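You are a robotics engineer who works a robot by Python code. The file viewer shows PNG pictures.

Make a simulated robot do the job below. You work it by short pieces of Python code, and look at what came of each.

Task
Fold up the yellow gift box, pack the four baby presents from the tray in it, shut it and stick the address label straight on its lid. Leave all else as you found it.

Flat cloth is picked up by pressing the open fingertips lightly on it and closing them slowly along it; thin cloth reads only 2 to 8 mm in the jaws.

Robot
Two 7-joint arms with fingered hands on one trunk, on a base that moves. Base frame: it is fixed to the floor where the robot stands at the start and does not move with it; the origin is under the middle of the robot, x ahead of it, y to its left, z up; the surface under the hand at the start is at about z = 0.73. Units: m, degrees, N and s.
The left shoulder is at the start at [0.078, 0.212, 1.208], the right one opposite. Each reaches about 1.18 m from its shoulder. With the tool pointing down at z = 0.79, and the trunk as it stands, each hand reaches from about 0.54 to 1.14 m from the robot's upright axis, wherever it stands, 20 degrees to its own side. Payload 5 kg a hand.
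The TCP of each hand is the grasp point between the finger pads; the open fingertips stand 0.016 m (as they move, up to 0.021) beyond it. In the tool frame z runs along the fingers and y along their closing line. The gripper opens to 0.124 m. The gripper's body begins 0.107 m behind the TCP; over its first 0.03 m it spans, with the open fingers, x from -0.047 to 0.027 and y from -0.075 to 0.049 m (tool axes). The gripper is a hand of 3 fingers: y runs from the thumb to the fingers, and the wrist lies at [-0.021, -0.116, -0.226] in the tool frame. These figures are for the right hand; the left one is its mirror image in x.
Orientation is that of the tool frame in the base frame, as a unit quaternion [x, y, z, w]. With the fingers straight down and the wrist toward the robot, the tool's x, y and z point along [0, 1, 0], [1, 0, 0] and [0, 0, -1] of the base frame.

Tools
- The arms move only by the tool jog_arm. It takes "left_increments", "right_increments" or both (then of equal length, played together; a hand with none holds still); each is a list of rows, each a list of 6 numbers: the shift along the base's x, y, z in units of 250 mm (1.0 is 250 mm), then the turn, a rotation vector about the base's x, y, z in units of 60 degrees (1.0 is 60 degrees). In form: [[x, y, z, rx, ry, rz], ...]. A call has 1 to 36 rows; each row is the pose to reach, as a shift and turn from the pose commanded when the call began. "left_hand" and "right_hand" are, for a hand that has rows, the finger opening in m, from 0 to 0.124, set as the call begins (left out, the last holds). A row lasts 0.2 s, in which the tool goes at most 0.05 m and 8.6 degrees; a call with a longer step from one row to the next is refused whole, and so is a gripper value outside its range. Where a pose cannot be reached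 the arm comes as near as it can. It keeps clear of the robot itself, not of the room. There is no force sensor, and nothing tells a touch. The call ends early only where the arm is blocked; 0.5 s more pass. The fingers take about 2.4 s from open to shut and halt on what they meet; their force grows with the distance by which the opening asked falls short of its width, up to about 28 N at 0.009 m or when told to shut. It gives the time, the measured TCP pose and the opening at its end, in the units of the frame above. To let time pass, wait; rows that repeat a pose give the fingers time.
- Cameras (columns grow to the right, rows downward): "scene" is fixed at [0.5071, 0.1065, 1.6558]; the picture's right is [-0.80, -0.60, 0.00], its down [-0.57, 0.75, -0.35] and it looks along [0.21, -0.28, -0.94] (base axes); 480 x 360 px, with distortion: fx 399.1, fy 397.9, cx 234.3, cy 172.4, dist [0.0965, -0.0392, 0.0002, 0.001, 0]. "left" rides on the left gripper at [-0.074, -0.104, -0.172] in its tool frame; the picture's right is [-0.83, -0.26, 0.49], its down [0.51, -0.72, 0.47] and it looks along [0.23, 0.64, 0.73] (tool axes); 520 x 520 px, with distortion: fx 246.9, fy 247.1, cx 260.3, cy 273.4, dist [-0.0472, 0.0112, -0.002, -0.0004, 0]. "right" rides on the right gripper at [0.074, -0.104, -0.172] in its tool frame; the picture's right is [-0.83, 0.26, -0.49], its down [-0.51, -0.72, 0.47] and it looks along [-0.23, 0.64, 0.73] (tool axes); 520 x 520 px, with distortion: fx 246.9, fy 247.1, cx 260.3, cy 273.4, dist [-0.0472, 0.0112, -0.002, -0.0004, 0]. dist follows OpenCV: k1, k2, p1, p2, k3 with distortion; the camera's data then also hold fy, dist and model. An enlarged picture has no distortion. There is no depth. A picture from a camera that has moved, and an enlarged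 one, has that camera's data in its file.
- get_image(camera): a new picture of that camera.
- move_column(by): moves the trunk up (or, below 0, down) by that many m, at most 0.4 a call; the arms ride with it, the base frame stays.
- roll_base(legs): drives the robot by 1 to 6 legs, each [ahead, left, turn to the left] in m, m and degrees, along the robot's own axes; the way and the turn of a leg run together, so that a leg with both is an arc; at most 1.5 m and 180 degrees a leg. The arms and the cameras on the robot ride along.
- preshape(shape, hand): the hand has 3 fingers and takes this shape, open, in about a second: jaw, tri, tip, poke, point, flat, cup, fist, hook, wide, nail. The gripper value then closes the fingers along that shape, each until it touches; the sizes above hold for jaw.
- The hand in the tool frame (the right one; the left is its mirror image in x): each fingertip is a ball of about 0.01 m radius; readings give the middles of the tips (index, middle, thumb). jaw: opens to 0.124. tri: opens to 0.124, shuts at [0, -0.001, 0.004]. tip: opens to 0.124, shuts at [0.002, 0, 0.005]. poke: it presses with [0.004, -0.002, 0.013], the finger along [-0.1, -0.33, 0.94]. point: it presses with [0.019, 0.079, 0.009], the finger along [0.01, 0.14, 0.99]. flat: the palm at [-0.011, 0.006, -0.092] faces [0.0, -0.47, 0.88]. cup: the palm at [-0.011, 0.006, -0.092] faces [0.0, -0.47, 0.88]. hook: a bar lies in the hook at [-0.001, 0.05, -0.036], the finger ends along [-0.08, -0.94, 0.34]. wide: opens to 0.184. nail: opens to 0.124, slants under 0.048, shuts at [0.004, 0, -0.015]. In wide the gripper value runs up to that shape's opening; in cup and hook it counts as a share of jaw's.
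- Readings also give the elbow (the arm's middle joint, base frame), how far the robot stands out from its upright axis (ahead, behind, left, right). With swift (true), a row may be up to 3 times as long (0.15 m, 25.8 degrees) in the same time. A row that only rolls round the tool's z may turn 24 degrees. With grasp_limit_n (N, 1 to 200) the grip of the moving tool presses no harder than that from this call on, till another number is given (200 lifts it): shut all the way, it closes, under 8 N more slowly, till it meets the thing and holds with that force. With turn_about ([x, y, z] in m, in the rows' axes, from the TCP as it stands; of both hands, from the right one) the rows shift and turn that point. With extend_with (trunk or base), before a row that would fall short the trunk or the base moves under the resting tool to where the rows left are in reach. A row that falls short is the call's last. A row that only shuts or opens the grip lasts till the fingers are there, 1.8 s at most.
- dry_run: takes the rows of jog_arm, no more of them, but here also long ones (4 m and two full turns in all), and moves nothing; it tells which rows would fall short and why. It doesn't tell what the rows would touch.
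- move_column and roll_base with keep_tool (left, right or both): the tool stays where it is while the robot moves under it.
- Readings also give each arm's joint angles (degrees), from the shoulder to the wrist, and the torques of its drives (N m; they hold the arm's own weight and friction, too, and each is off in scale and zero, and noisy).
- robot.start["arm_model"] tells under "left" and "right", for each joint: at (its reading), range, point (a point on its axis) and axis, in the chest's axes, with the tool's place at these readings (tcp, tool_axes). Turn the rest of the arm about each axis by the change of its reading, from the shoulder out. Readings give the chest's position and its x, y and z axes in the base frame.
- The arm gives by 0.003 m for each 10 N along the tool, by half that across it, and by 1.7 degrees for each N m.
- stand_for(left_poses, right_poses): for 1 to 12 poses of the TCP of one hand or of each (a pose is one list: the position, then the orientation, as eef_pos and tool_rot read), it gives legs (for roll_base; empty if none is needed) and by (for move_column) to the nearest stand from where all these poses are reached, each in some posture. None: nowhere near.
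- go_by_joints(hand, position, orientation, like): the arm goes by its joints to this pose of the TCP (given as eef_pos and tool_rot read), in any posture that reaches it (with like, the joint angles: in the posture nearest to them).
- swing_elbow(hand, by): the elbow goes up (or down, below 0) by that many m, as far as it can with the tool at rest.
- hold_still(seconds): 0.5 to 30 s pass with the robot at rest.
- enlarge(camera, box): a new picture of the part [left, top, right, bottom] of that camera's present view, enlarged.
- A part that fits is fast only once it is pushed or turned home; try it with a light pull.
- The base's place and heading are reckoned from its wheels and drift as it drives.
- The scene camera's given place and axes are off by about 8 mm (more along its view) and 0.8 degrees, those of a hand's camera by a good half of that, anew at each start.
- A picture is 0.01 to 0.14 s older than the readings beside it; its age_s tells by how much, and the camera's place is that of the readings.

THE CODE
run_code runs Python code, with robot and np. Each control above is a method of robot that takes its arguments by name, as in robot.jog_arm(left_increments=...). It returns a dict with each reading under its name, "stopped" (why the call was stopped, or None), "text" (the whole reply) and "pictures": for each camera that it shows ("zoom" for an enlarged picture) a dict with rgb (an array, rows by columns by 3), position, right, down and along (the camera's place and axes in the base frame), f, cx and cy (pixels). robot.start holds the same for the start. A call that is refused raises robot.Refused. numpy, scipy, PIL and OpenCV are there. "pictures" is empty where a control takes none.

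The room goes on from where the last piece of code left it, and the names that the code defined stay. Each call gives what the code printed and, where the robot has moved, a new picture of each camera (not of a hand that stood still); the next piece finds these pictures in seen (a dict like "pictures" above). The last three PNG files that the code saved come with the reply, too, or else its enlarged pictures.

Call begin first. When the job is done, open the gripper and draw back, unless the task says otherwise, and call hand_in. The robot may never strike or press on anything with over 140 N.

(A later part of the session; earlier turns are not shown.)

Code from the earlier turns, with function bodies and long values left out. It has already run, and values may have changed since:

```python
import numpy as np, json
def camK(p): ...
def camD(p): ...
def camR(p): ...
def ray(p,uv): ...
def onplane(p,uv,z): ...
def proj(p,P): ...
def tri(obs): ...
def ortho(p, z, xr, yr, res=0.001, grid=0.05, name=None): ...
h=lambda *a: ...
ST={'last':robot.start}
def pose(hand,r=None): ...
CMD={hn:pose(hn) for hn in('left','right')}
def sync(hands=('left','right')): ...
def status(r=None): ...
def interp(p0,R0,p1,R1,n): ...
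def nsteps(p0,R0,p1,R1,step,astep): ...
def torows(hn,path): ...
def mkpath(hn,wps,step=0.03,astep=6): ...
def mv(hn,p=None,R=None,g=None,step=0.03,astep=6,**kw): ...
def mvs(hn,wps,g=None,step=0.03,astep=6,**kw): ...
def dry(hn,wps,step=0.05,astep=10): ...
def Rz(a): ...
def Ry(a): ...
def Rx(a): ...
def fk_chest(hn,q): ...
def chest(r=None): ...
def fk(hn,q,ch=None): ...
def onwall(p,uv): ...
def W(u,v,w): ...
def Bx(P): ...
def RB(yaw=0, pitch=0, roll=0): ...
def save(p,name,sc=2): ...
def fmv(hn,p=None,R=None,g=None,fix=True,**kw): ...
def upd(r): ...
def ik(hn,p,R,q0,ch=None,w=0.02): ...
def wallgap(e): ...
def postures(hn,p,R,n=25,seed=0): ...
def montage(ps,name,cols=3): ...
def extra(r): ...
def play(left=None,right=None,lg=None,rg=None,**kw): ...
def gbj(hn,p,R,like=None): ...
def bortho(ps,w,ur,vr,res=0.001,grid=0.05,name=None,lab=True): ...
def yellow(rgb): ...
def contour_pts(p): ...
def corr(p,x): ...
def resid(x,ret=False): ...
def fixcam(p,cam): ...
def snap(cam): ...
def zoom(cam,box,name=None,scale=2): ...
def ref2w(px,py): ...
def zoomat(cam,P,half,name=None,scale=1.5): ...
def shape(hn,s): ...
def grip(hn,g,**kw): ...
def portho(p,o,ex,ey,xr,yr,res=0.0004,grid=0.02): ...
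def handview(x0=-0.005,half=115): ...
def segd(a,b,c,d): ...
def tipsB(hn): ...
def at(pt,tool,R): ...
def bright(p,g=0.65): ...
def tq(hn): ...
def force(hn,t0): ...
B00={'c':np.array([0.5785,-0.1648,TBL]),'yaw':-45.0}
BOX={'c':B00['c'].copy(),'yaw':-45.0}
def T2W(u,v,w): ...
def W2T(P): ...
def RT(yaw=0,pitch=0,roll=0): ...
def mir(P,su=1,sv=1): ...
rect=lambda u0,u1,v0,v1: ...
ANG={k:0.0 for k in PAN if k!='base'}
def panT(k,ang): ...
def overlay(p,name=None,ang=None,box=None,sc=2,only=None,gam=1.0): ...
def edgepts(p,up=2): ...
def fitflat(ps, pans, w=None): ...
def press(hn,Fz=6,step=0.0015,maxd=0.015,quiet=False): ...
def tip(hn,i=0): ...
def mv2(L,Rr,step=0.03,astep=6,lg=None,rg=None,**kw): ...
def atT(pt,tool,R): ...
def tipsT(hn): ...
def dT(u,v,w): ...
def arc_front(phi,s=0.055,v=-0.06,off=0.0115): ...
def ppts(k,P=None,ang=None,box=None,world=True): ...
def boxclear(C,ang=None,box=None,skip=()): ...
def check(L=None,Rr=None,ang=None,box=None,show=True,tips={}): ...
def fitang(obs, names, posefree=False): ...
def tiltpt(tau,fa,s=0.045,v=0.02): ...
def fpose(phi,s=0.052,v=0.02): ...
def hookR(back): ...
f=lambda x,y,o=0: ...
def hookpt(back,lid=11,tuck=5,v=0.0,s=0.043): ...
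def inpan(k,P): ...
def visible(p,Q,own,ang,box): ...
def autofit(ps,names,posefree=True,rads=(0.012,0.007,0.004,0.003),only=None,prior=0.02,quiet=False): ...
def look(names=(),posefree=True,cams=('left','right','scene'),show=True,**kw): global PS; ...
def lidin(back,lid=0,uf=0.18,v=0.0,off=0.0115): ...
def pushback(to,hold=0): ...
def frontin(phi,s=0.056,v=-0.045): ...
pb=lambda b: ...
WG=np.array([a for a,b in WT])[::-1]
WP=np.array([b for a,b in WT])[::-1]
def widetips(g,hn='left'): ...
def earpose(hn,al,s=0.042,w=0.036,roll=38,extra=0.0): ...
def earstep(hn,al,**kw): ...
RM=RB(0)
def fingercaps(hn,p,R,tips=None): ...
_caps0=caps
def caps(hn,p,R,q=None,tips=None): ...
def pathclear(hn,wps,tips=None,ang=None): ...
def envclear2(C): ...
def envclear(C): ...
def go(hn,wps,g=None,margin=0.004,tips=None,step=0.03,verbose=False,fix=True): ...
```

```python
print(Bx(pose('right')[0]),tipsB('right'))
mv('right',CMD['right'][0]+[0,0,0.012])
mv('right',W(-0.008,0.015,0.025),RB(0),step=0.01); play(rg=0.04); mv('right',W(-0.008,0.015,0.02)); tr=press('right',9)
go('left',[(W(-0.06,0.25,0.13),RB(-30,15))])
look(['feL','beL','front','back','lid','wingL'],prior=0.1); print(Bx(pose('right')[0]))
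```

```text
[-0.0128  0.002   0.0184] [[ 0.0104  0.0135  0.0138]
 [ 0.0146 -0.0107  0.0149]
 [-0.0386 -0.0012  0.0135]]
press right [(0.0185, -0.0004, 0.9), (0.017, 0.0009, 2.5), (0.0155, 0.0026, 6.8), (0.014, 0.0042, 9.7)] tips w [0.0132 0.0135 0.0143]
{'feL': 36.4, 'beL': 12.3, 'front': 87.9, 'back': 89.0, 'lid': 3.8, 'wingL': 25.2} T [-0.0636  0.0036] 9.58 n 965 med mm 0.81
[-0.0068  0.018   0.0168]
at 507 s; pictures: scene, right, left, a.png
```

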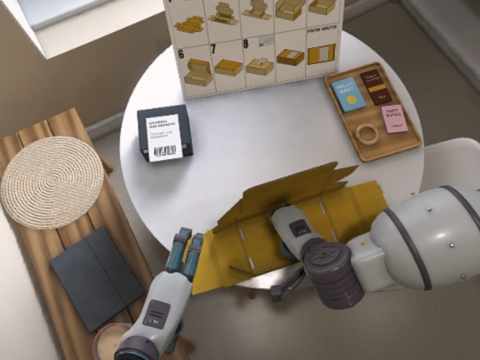

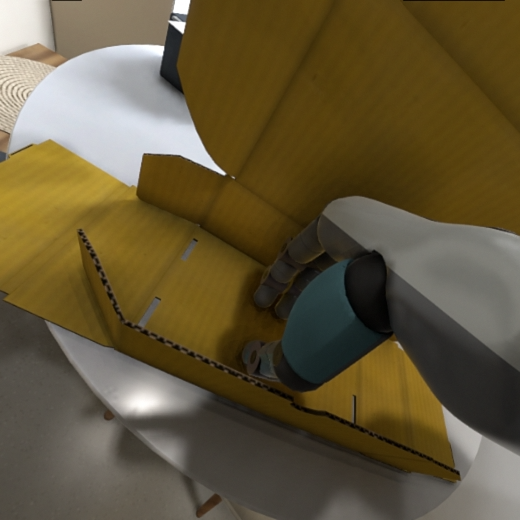

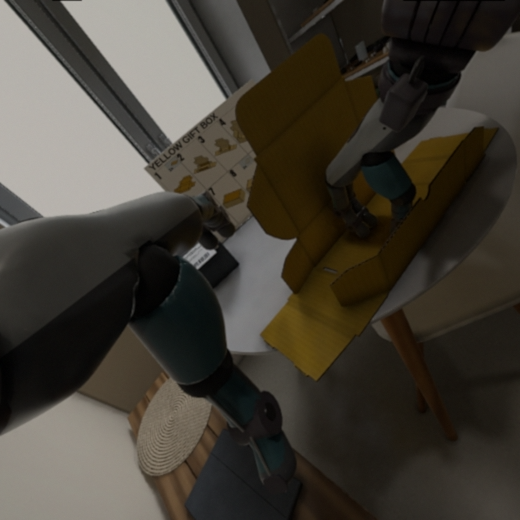

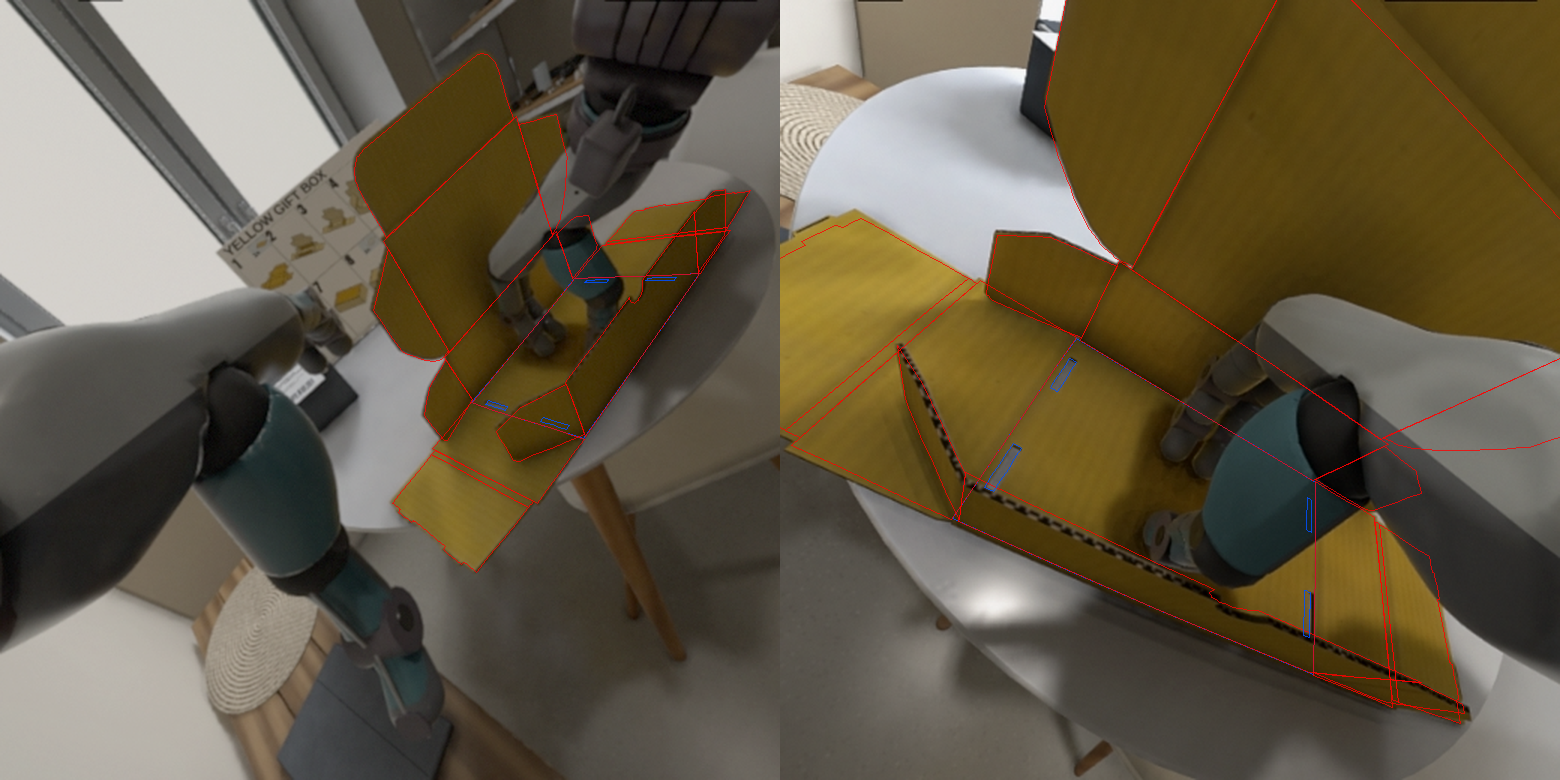

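```python
ER=dict(roll=58,w=0.038)
for al,ex in[(0,0.023),(0,0),(45,0),(90,0),(130,0)]:
    p,R,g,t=earpose('left',al,extra=ex,**ER); a=dict(ANG,feL=max(al,36),beL=max(al,12)); check((p,R),None,a,tips={'left':t}); print(al,boxclear(caps('left',p,R,None,t),a)[:5])
```

```text
left q=[50, 16, 20, 79, 70, -86, -4] elbz=0.79 env 0.048 palm/table box [(0.031, 'index0', 'beL'), (0.04, 'middle0', 'beL')]
  right env 0.093 palm/table box [(-0.004, 'thumb0', 'front'), (-0.001, 'middle0', 'back')] | hands 0.105 ('cam', 'cam')
0 [(0.028, 'middle', 'sideL'), (0.029, 'index', 'beL'), (0.031, 'index0', 'beL'), (0.035, 'thumb', 'sideL'), (0.04, 'middle0', 'beL')]
  left q=[51, 17, 21, 78, 71, -87, -3] elbz=0.79 env 0.058 palm/table box [(0.025, 'index0', 'beL'), (0.037, 'middle0', 'beL')]
  right env 0.093 palm/table box [(-0.004, 'thumb0', 'front'), (-0.001, 'middle0', 'back')] | hands 0.099 ('index', 'index0')
0 [(0.007, 'index', 'beL'), (0.01, 'middle', 'sideL'), (0.023, 'thumb', 'feL'), (0.025, 'index0', 'beL'), (0.037, 'middle0', 'beL')]
  left q=[51, 17, 21, 79, 71, -87, -3] elbz=0.79 env 0.061 palm/table box [(0.034, 'middle0', 'inL'), (0.039, 'index0', 'beL')]
  right env 0.093 palm/table box [(-0.004, 'thumb0', 'front'), (-0.001, 'middle0', 'back')] | hands 0.089 ('index', 'index0')
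45 [(-0.003, 'index', 'beL'), (0.001, 'thumb', 'feL'), (0.005, 'middle', 'beL'), (0.034, 'middle0', 'inL'), (0.039, 'index0', 'beL')]
  left q=[50, 16, 20, 81, 70, -86, -2] elbz=0.79 env 0.061 palm/table box [(0.021, 'index0', 'wingL'), (0.03, 'middle0', 'sideL')]
  right env 0.093 palm/table box [(-0.004, 'thumb0', 'front'), (-0.001, 'middle0', 'back')] | hands 0.065 ('index', 'index')
90 [(-0.002, 'index', 'beL'), (0.003, 'thumb', 'feL'), (0.008, 'middle', 'sideL'), (0.021, 'index0', 'wingL'), (0.03, 'middle0', 'sideL')]
  left q=[48, 14, 19, 84, 68, -85, 0] elbz=0.78 env 0.061 palm/table box [(0.001, 'index0', 'wingL'), (0.017, 'middle0', 'beL')]
  right env 0.093 palm/table box [(-0.004, 'thumb0', 'front'), (-0.001, 'middle0', 'back')] | hands 0.035 ('index', 'index')
130 [(-0.001, 'index', 'beL'), (0.001, 'index0', 'wingL'), (0.002, 'thumb', 'feL'), (0.008, 'middle', 'beL'), (0.017, 'middle0', 'beL')]
at 507 s; pictures: none, as the robot has not moved
```

```python
def earpose(hn,af,ab,s=0.043,w=0.038,roll=58,extra=0.0):
    sv=1 if hn=='left' else -1
    f=lambda al:(0.067-s*np.sin(np.radians(al))+0.0115*np.cos(np.radians(al))+extra,0.105+s*np.cos(np.radians(al))+0.0115*np.sin(np.radians(al)))
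    (uf,vf),(ub,vb)=f(af),f(ab)
    g=float(np.interp(uf+ub,WP[:,0,1]-WP[:,2,1],WG)); t=widetips(g,hn); R=RB(0,0,-sv*roll)
    return W((ub-uf)/2,sv*(vf+vb)/2,w)-R.apply((t[0]+t[2])/2),R,g,t
def earstep(hn,af,ab,**kw):
    p,R,g,t=earpose(hn,af,ab,**kw); r=mv(hn,p,R,g=g,step=0.006); return g,r[hn+'_finger_gap']
p,R,g,t=earpose('left',36,12,extra=0.02); D=lambda *a:Rz(BOX['yaw']).apply(a)
print(g); go('left',[(p+D(0,0.07,0.03),R)]); play(lg=g); go('left',[(p,R)],step=0.012); print(tipsB('left'))
for af,ab,ex in[(36,12,0.008),(36,12,0),(42,22,0),(48,34,0),(56,46,0),(66,60,0),(78,76,0),(92,92,0)]: print(af,ab,earstep('left',af,ab,extra=ex))
print(tipsB('left')); ANG.update(feL=92,beL=92); look(['feL','beL','front','back'],prior=0.1)
```

```text
0.14093742429001072
[[ 0.0899  0.1449  0.0429]
 [ 0.0897  0.157   0.0209]
 [-0.0721  0.1513  0.0355]]
36 12 (0.11815437098430435, 0.126)
36 12 (0.1014004442827337, 0.1016)
42 22 (0.08744480027081528, 0.0915)
48 34 (0.07361170916296207, 0.0546)
56 46 (0.06098024775072007, 0.0537)
66 60 (0.046135402531192506, 0.0512)
78 76 (0.03373315016783338, 0.0286)
92 92 (0.026242055630859136, 0.0257)
[[ 0.0229  0.1109  0.0414]
 [ 0.0226  0.124   0.0225]
 [-0.0191  0.1173  0.035 ]]
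{'feL': 97.8, 'beL': 104.2, 'front': 89.8, 'back': 87.8} T [-0.0639  0.0047] 9.76 n 873 med mm 0.85
at 521 s; pictures: scene, left, a.png
```

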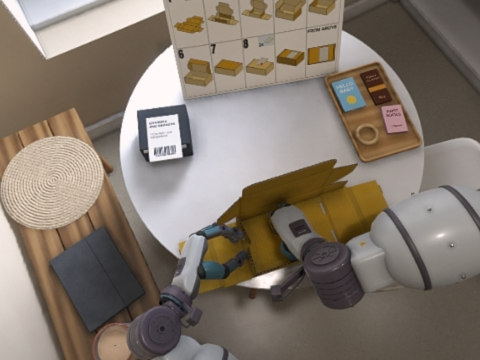

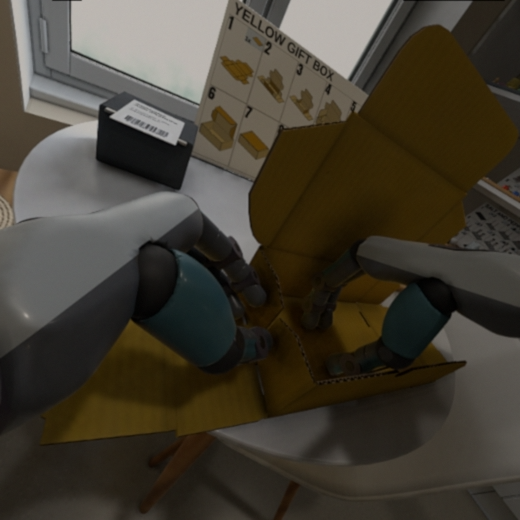

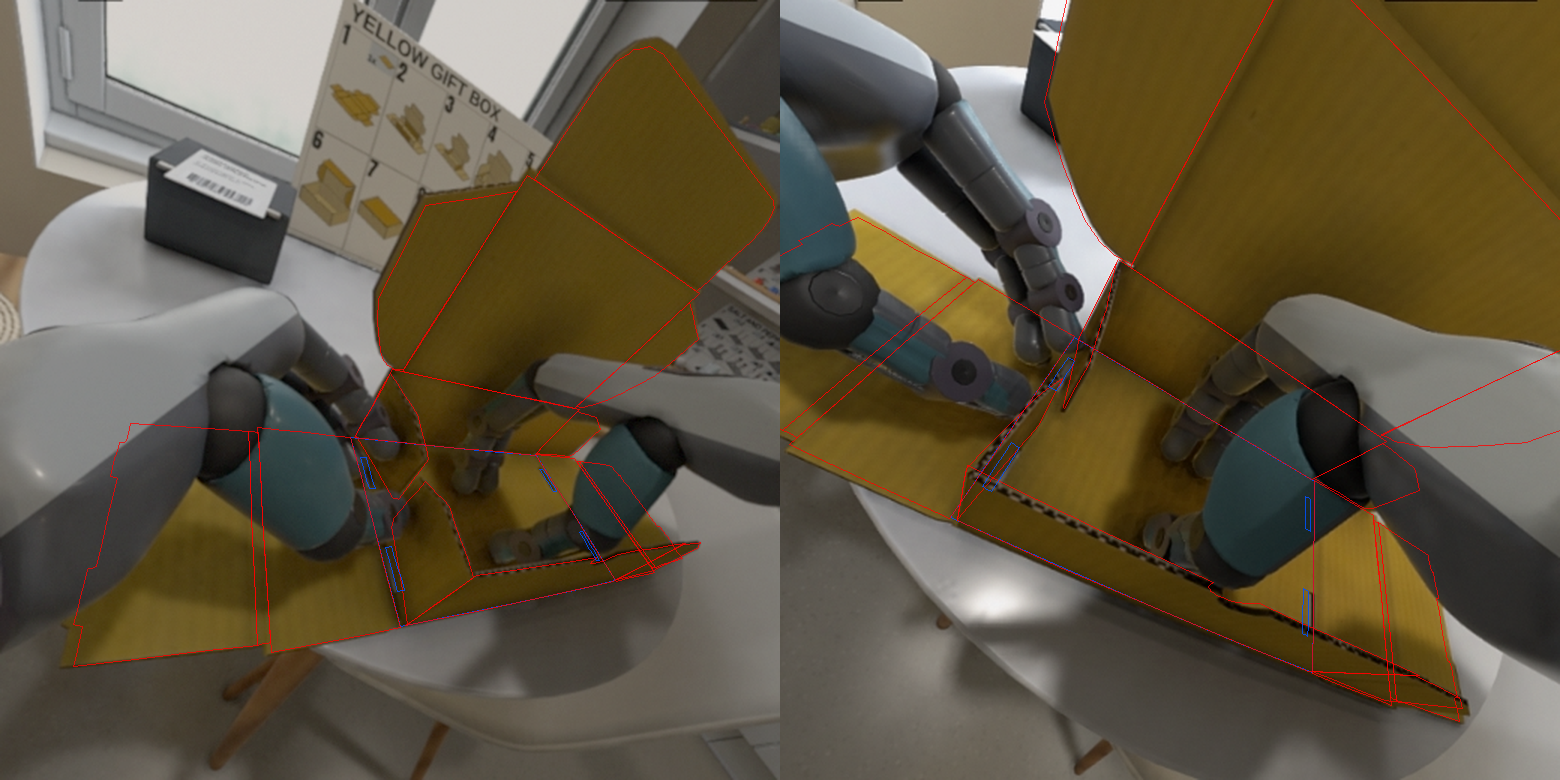

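```python
for af,ab in[(103,100),(113,108)]: print(af,ab,earstep('left',af,ab))
ANG.update(feL=118,beL=120); look(['feL','beL'],prior=0.1,show=False)
mv('left',CMD['left'][0]+D(0,0.075,0.008),step=0.008); mv('left',CMD['left'][0]+D(-0.02,0.03,0.04))
ANG.update(feL=85,beL=85); look(['feL','beL','front','back','wingL','lid'],prior=0.1)
```

```text
103 100 (0.025, 0.0235)
113 108 (0.025, 0.0281)
{'feL': 118.5, 'beL': 118.4} T [-0.0639  0.0056] 9.78 n 855 med mm 1.02
{'feL': 74.9, 'beL': 78.2, 'front': 87.6, 'back': 86.0, 'wingL': 22.6, 'lid': 4.8} T [-0.0643  0.0038] 9.75 n 977 med mm 0.82
at 527 s; pictures: scene, left, a.png
```

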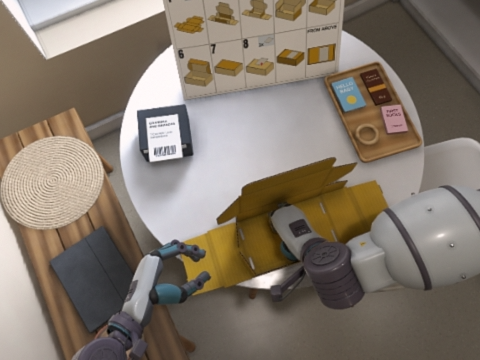

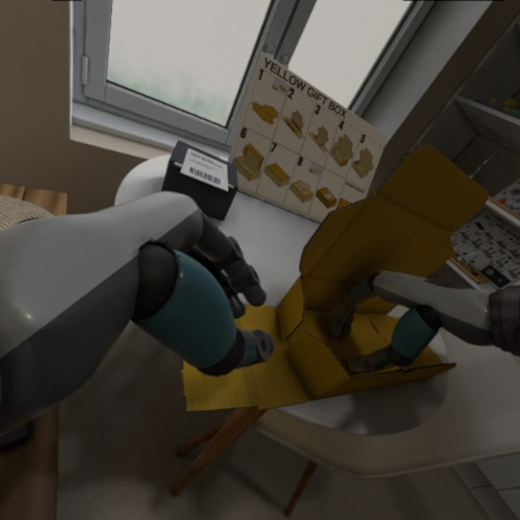

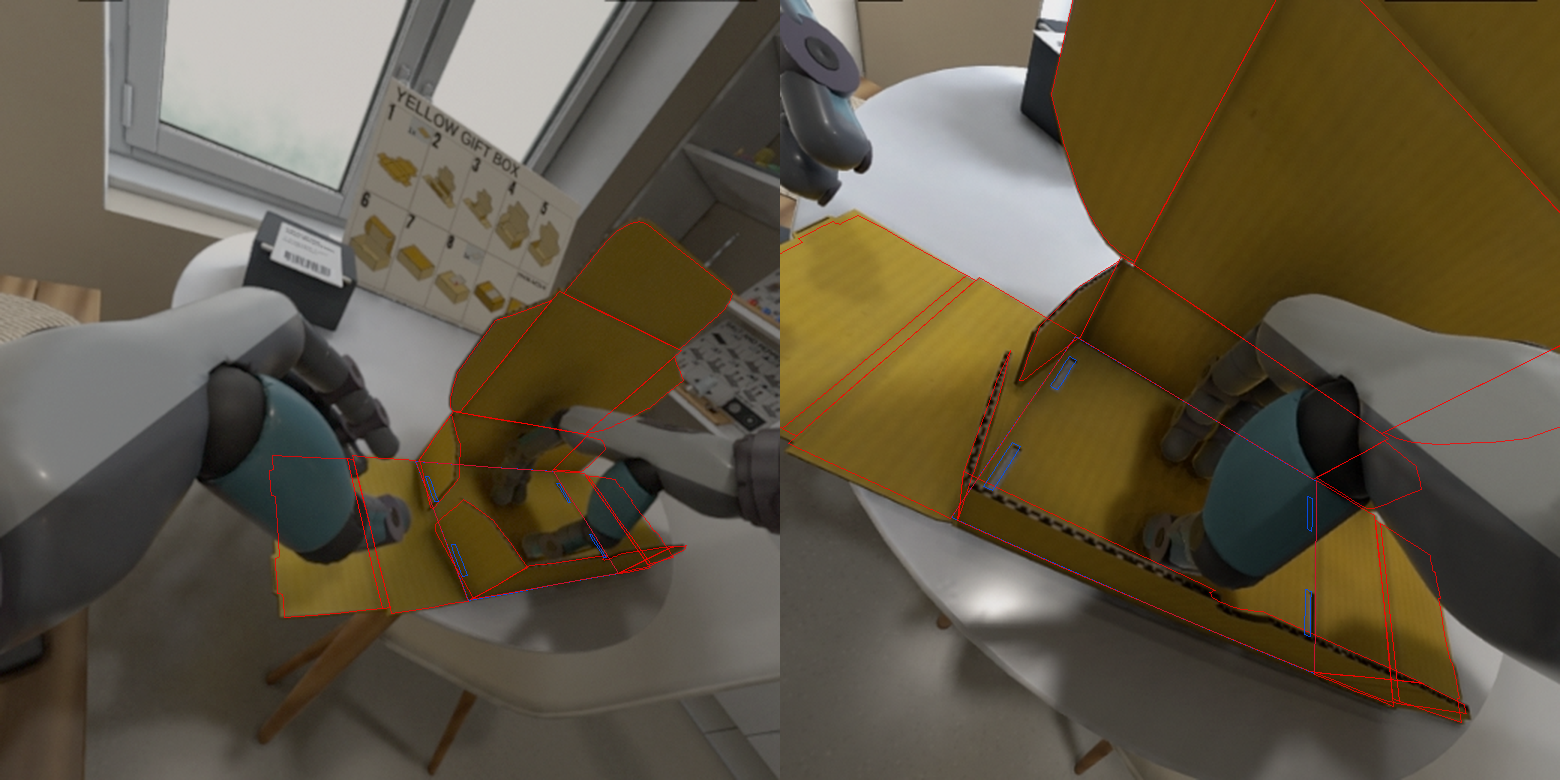

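```python
p,R,g,t=earpose('left',72,72); mv('left',p+D(0,0.03,0),R,g=0.028); mv('left',p,R,step=0.01)
for af,ab in[(90,90),(105,102),(117,113),(125,120)]: earstep('left',af,ab)
ANG.update(feL=130,beL=130); look(['feL','beL'],prior=0.1,show=False)
mv('left',CMD['left'][0]+D(0,0.085,0.008),step=0.008); mv('left',CMD['left'][0]+D(-0.02,0.03,0.04))
ANG.update(feL=87,beL=88); look(['feL','beL','front','back','wingL','lid'],prior=0.1)
```

```text
{'feL': 126.3, 'beL': 127.2} T [-0.0644  0.0045] 9.93 n 850 med mm 0.88
{'feL': 89.7, 'beL': 91.3, 'front': 86.6, 'back': 85.0, 'wingL': 22.6, 'lid': 3.9} T [-0.0636  0.005 ] 9.76 n 974 med mm 0.91
at 536 s; pictures: scene, left, a.png
```

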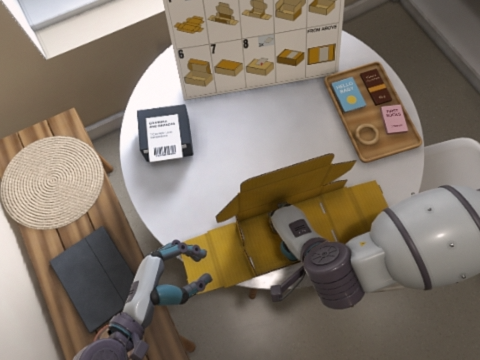

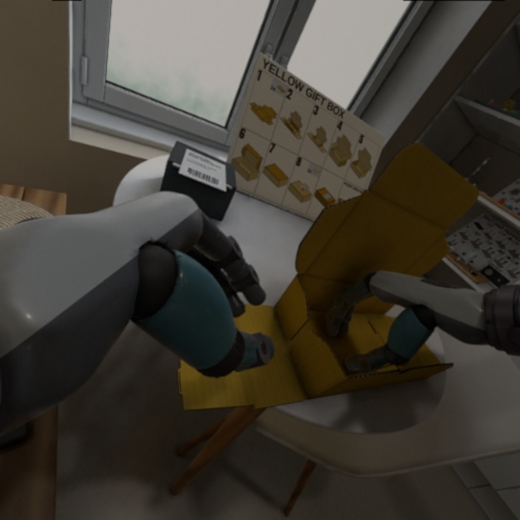

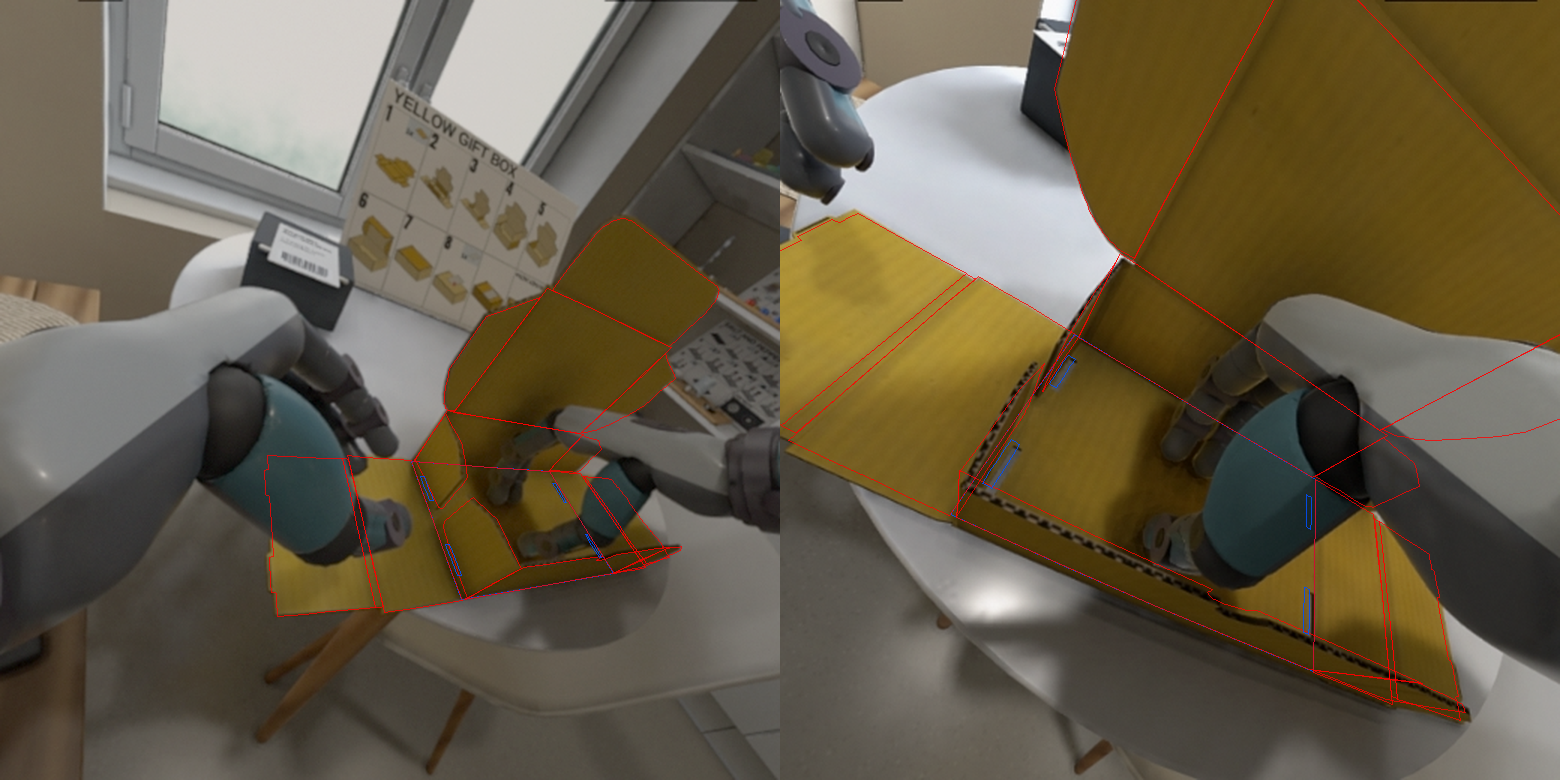

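```python
go('left',[(W(-0.08,0.24,0.14),RB(-10,20))]); shape('left','point'); upd(robot.hold_still(seconds=0.5)); PTL=tip('left',0)
R=RB(-10,30)
wp=lambda a,b=None:ppts('wingL',[(0.2,0.145,0.0115)],dict(ANG,wingL=a,back=b or ANG['back']))[0]
print(Bx(wp(23)),Bx(wp(-15,78)))
go('left',[(wp(23)+D(-0.02,0,0)-R.apply(PTL),R)])
mv('left',wp(-15,78)-R.apply(PTL),R,step=0.006)
B0=dict(ANG); ANG.update(wingL=0,back=75,lid=0); look(['back','lid','wingL'],prior=0.1,show=False,rads=(0.02,0.012,0.007,0.004))
A=overlay(PS['right'],sc=1.5)
mv('left',CMD['left'][0]+D(-0.07,0.0,0),step=0.01); mv('left',CMD['left'][0]+D(-0.04,0.05,0))
ANG.update(wingL=10,back=81,lid=2); look(['back','lid','wingL','beL'],prior=0.1,rads=(0.02,0.012,0.007,0.004)); A.save('b.png')
```

```text
point [[-0.0191, 0.0795, -0.0004], [0.0142, -0.0092, -0.0665], [-0.023, 0.0388, -0.0325]] 0.0001 None
[0.0451 0.1367 0.1353] [0.0915 0.1464 0.1327]
{'back': 58.9, 'lid': 25.7, 'wingL': -18.8} T [-0.0658  0.0072] 9.58 n 701 med mm 1.37
{'back': 77.2, 'lid': 2.3, 'wingL': 20.2, 'beL': 91.3} T [-0.0646  0.0043] 9.6 n 960 med mm 1.01
at 549 s; pictures: scene, left, a.png, b.png
```

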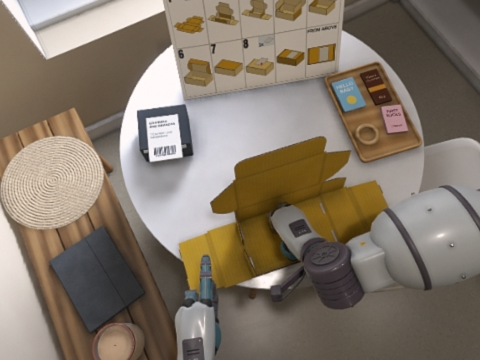

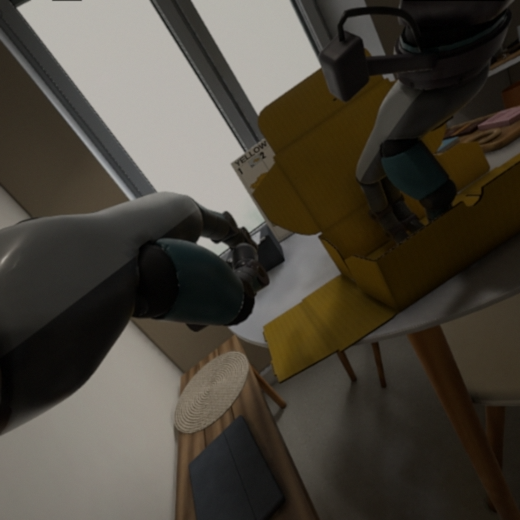

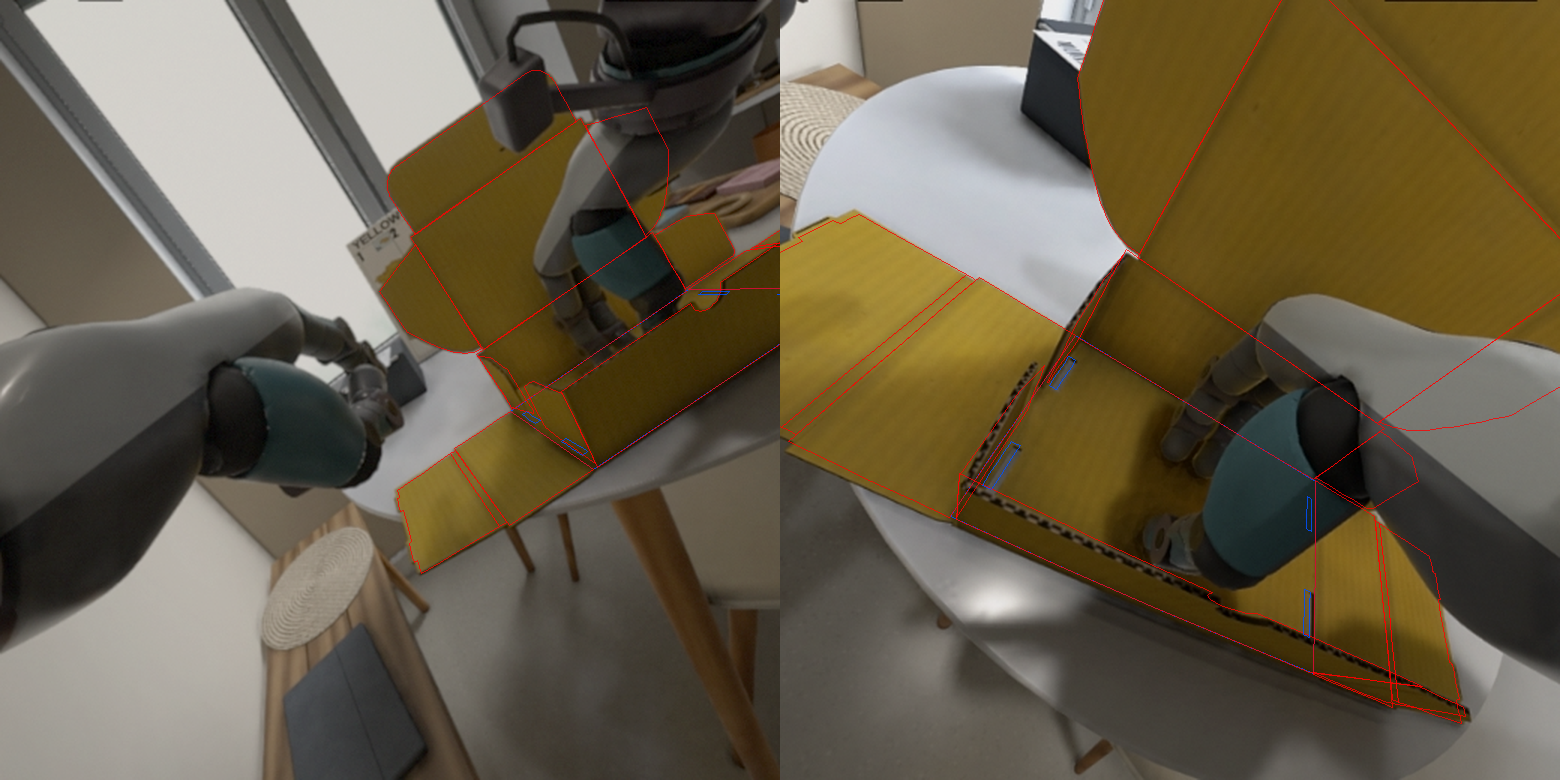

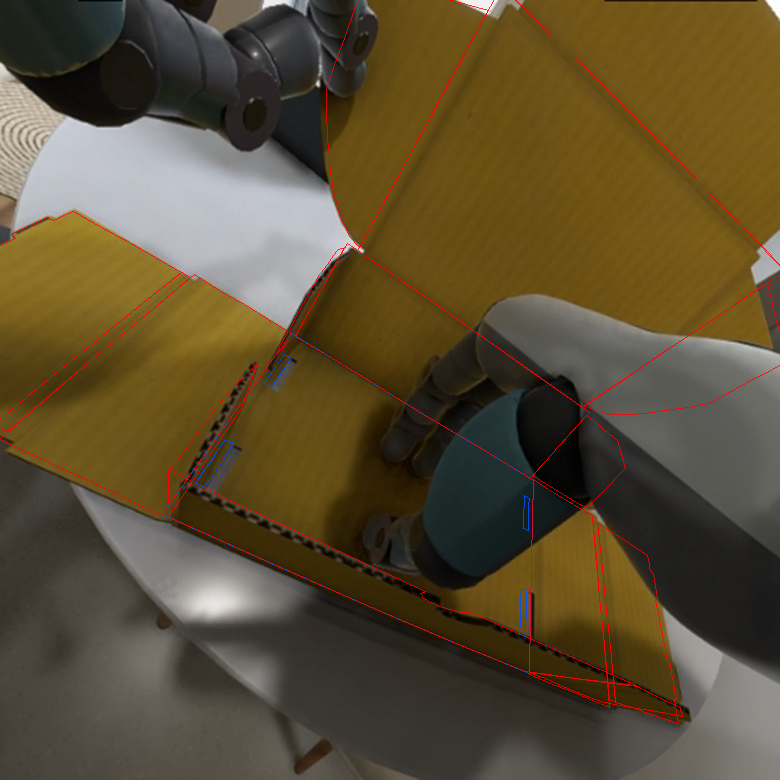

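```python
mv('right',CMD['right'][0]+[0,0,0.012]); mv('right',W(-0.006,-0.04,0.025),RB(0),step=0.012); mv('right',W(-0.006,-0.04,0.02)); tr=press('right',10)
go('left',[(W(-0.06,0.25,0.15),RB(-50,20))]); shape('left','nail'); play(lg=0.044); upd(robot.hold_still(seconds=0.5)); THL=tip('left',2)
RS=RB(-80,25)
def sidept(sn,phi,roll=0,d=0.05,u=-0.035,off=0.012):
    sv=1 if sn=='L' else -1; a=dict(ANG); a.update({'side'+sn:phi,'strip'+sn:roll/2,'in'+sn:roll/2})
    return ppts('in'+sn,[(u,sv*(0.183+d),-off)],a)[0],a
for phi,ro,u in[(0,0,-0.035),(45,10,-0.03),(86,12,-0.02)]:
    P,a=sidept('L',phi,ro,u=u); print(Bx(P)); check((P-RS.apply(THL),RS),None,a)
go('left',[(W(-0.04,0.275,0.07)-RS.apply(THL),RS)]); fmv('left',W(-0.038,0.272,-0.011)-RS.apply(THL),RS,step=0.012); status(); print(tipsB('left'))
look(['front','back','sideL'],prior=0.1)
```

```text
press right [(0.0185, -0.0009, -0.5), (0.017, 0.0005, 3.2), (0.0155, 0.0019, 3.9), (0.014, 0.0048, 6.9)] tips w [0.0145 0.0141 0.0154]
nail [[-0.0008, 0.069, 0.004], [0.0133, -0.0044, -0.0574], [-0.0017, -0.0678, 0.0038]] 0.1125 None
[-0.035  0.233 -0.01 ]
  left q=[62, 33, -4, 59, 91, -101, -92] elbz=0.88 env 0.071 palm/table box [(0.021, 'thumb0', 'inL'), (0.034, 'middle0', 'stripL')]
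  right env 0.093 palm/table box [(-0.004, 'thumb0', 'front'), (0.007, 'middle0', 'back')] | hands 0.162 ('index0', 'cam')
[-0.03    0.1992  0.0895]
  left q=[62, 33, -3, 72, 94, -102, -79] elbz=0.89 env 0.170 palm/table box [(0.034, 'thumb0', 'inL'), (0.056, 'middle0', 'inL')]
  right env 0.093 palm/table box [(-0.004, 'thumb0', 'front'), (0.007, 'middle0', 'back')] | hands 0.096 ('index0', 'cam')
[-0.02    0.1175  0.128 ]
  left q=[62, 30, -5, 81, 93, -99, -69] elbz=0.87 env 0.180 fore/table box [(0.049, 'middle0', 'inL'), (0.051, 'thumb0', 'inL')]
  right env 0.093 palm/table box [(-0.004, 'thumb0', 'front'), (0.007, 'middle0', 'back')] | hands 0.055 ('index0', 'palm')
left [0.6517 0.0951 0.7193] err [ 0.0018  0.0015 -0.0004] aerr [-0.2 -0.1 -0.5] gap 0.0438 q [65.2, 35.4, -6.9, 51.9, 93.9, -102.3, -96.8] elb [0.3231 0.3384 0.9053] wallgap 0.368
right [ 0.5091 -0.1434  0.7487] err [0.0013 0.0018 0.0032] aerr [ 0.3 -0.3  0.1] gap 0.0407 q [108.9, 11.9, -105.1, 94.3, 39.8, -78.6, 102.3] elb [ 0.1459 -0.4317  1.1064] wallgap 1.14
t 564.1 stopped None
[[-0.0277  0.2167  0.0146]
 [-0.0198  0.2683  0.0372]
 [-0.0371  0.2744 -0.0115]]
{'front': 86.9, 'back': 77.1, 'sideL': -0.0} T [-0.0645  0.0039] 9.67 n 614 med mm 0.73
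at 564 s; pictures: scene, right, left, a.png
```

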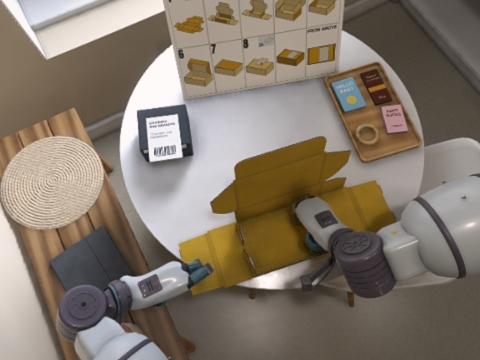

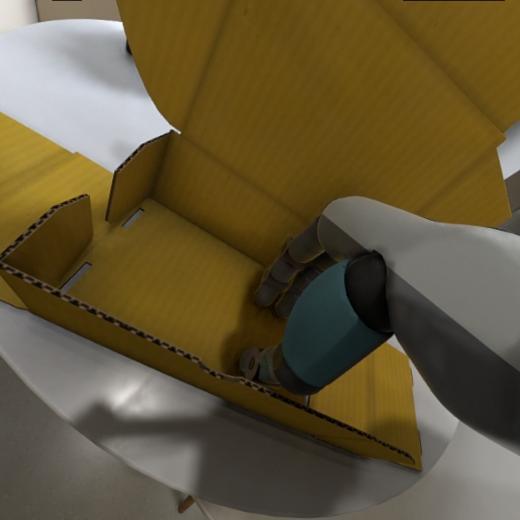

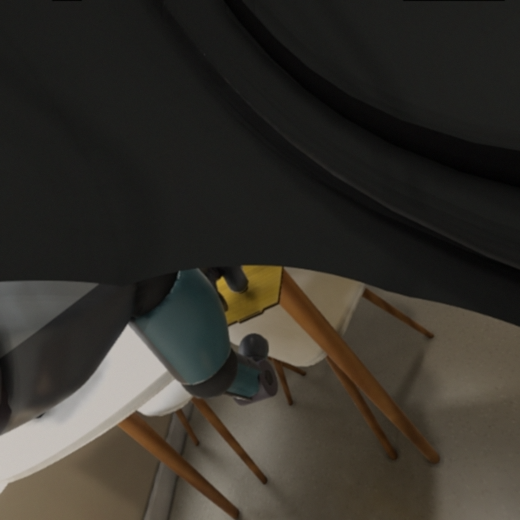

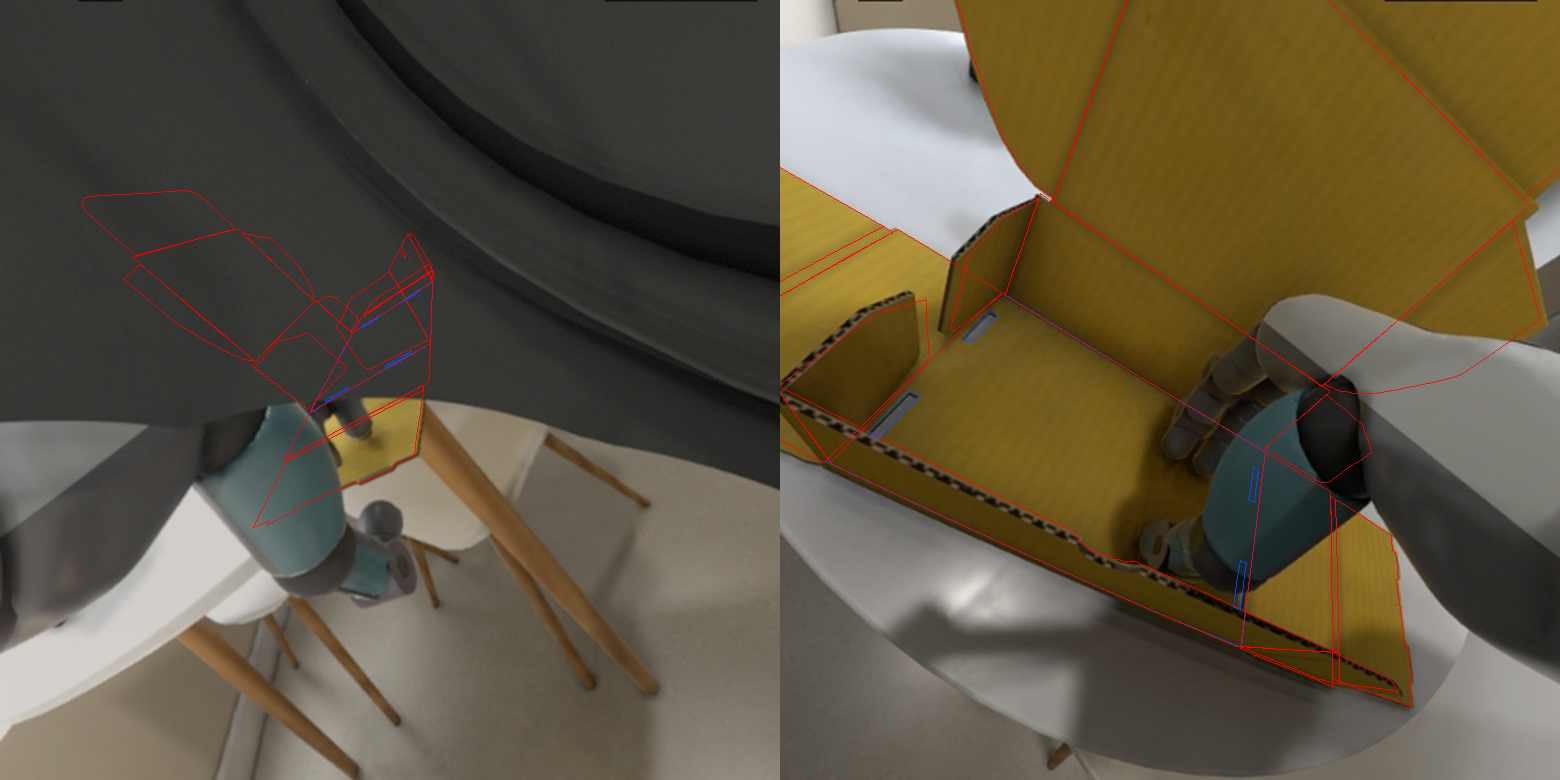

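```python
mv('right',CMD['right'][0]-[0,0,0.002])
mv('left',sidept('L',0,0)[0]-RS.apply(THL),RS,step=0.008)
def raisepath(sn,a0,a1,R,TH_,n=None):
    return [(sidept(sn,a,min(12,a*0.5),u=float(np.interp(a,[0,30,86],[-0.035,-0.035,-0.015])))[0]-R.apply(TH_),R) for a in np.linspace(a0,a1,n or int(abs(a1-a0)/3.5)+1)]
play(left=raisepath('L',2,50,RS,THL)); print(force('right',tr))
ANG.update(sideL=50,stripL=6,inL=6); look(['sideL','inL'],cams=('right','scene'),prior=0.1,show=False); A=overlay(PS['right'],sc=1.5)
play(left=raisepath('L',53,86,RS,THL)); print(force('right',tr))
ANG.update(sideL=86,stripL=6,inL=6,feL=90,beL=90); look(['sideL','inL','back'],cams=('right','scene'),prior=0.1,show=False); montage([A,overlay(PS['right'],sc=1.5)],'a.png',2)
```

```text
[ 0.4  1.3 10.4]
{'sideL': 47.2, 'inL': 12.1} T [-0.0644  0.0046] 9.51 n 579 med mm 0.74
[ 0.1 -0.5 11.2]
{'sideL': 84.6, 'inL': 9.1, 'back': 77.1} T [-0.0648  0.0043] 9.61 n 512 med mm 0.74
at 572 s; pictures: scene, left, a.png
```

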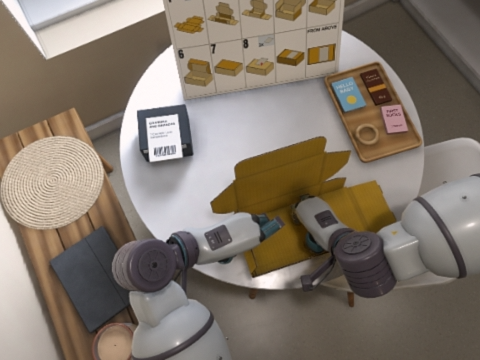

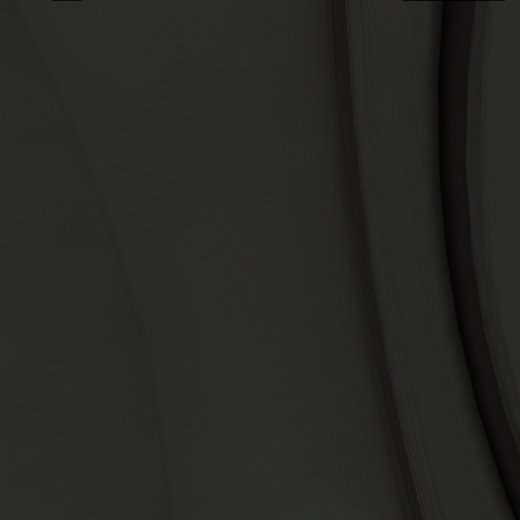

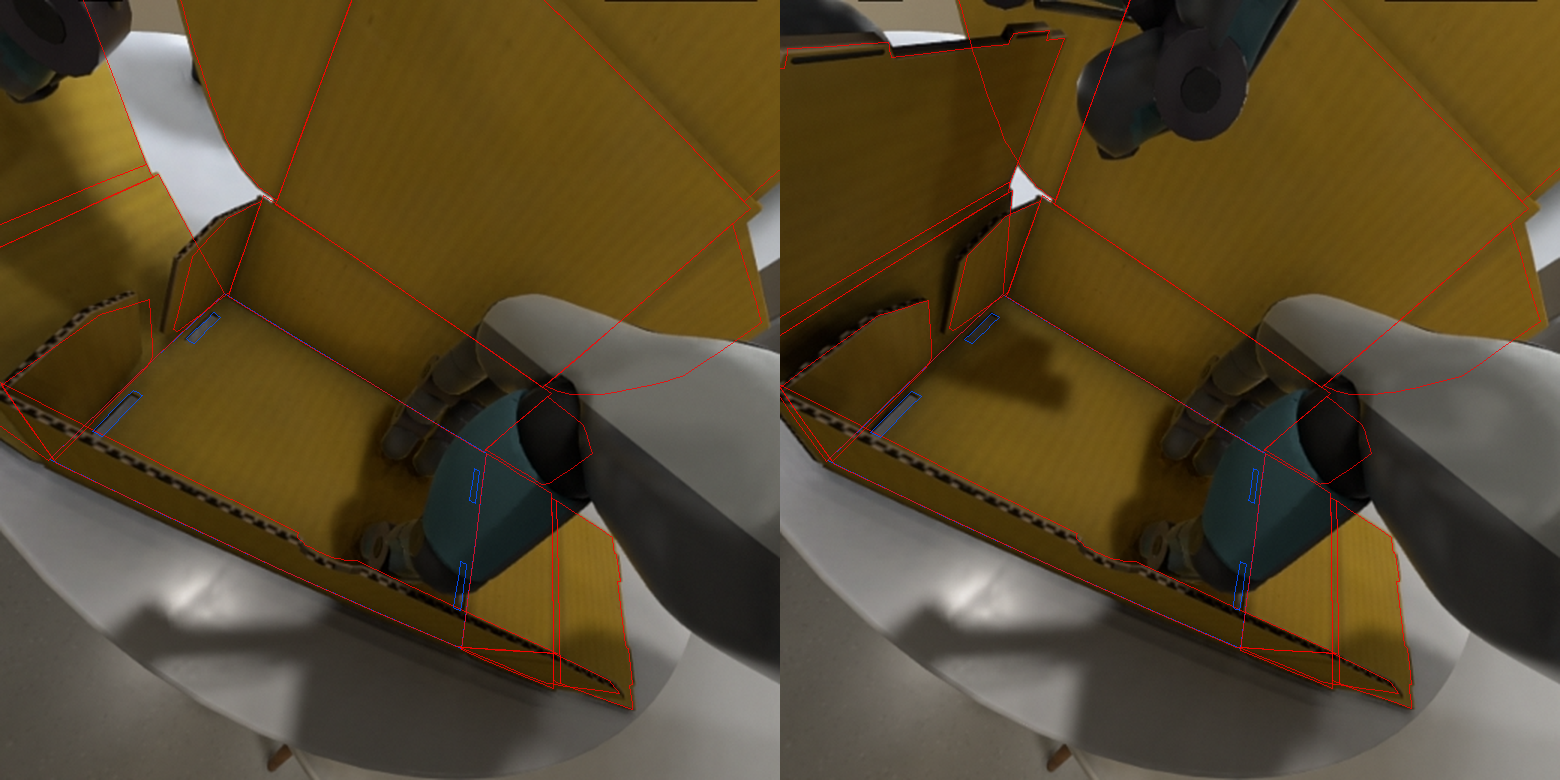

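```python
play(left=[(sidept('L',88,r_,u=-0.015)[0]-RS.apply(THL),RS) for r_ in(14,18,22)]); upd(robot.hold_still(seconds=1))
play(left=[(sidept('L',a,r_,u=-0.015)[0]-RS.apply(THL),RS) for a,r_ in zip(np.linspace(86,38,10),np.linspace(14,0,10))])
mv('left',CMD['left'][0]+D(0,0.05,0.01)); mv('left',CMD['left'][0]+D(0,0.0,0.06))
r=upd(robot.swing_elbow(hand='left',by=0.2)); status()
ANG.update(sideL=50,stripL=2,inL=2); look(['sideL','inL','back','front'],prior=0.1,rads=(0.02,0.012,0.007,0.004))
```

```text
left [0.6646 0.0746 0.8713] err [0.0008 0.0009 0.0011] aerr [-0.2 -0.2 -0.4] gap 0.0446 q [109.3, 59.1, -96.2, 62.2, 156.5, -77.9, -102.1] elb [0.3911 0.433  1.1445] wallgap 0.253
right [ 0.5095 -0.142   0.7505] err [0.0017 0.0032 0.007 ] aerr [ 0.3 -0.3  0.4] gap 0.0413 q [109.1, 12.0, -104.9, 94.5, 39.9, -78.5, 102.0] elb [ 0.145  -0.4327  1.1034] wallgap 1.141
t 581.7 stopped None
{'sideL': 49.8, 'inL': -2.5, 'back': 77.5, 'front': 85.8} T [-0.0644  0.0045] 9.72 n 875 med mm 0.95
at 582 s; pictures: scene, left, a.png
```

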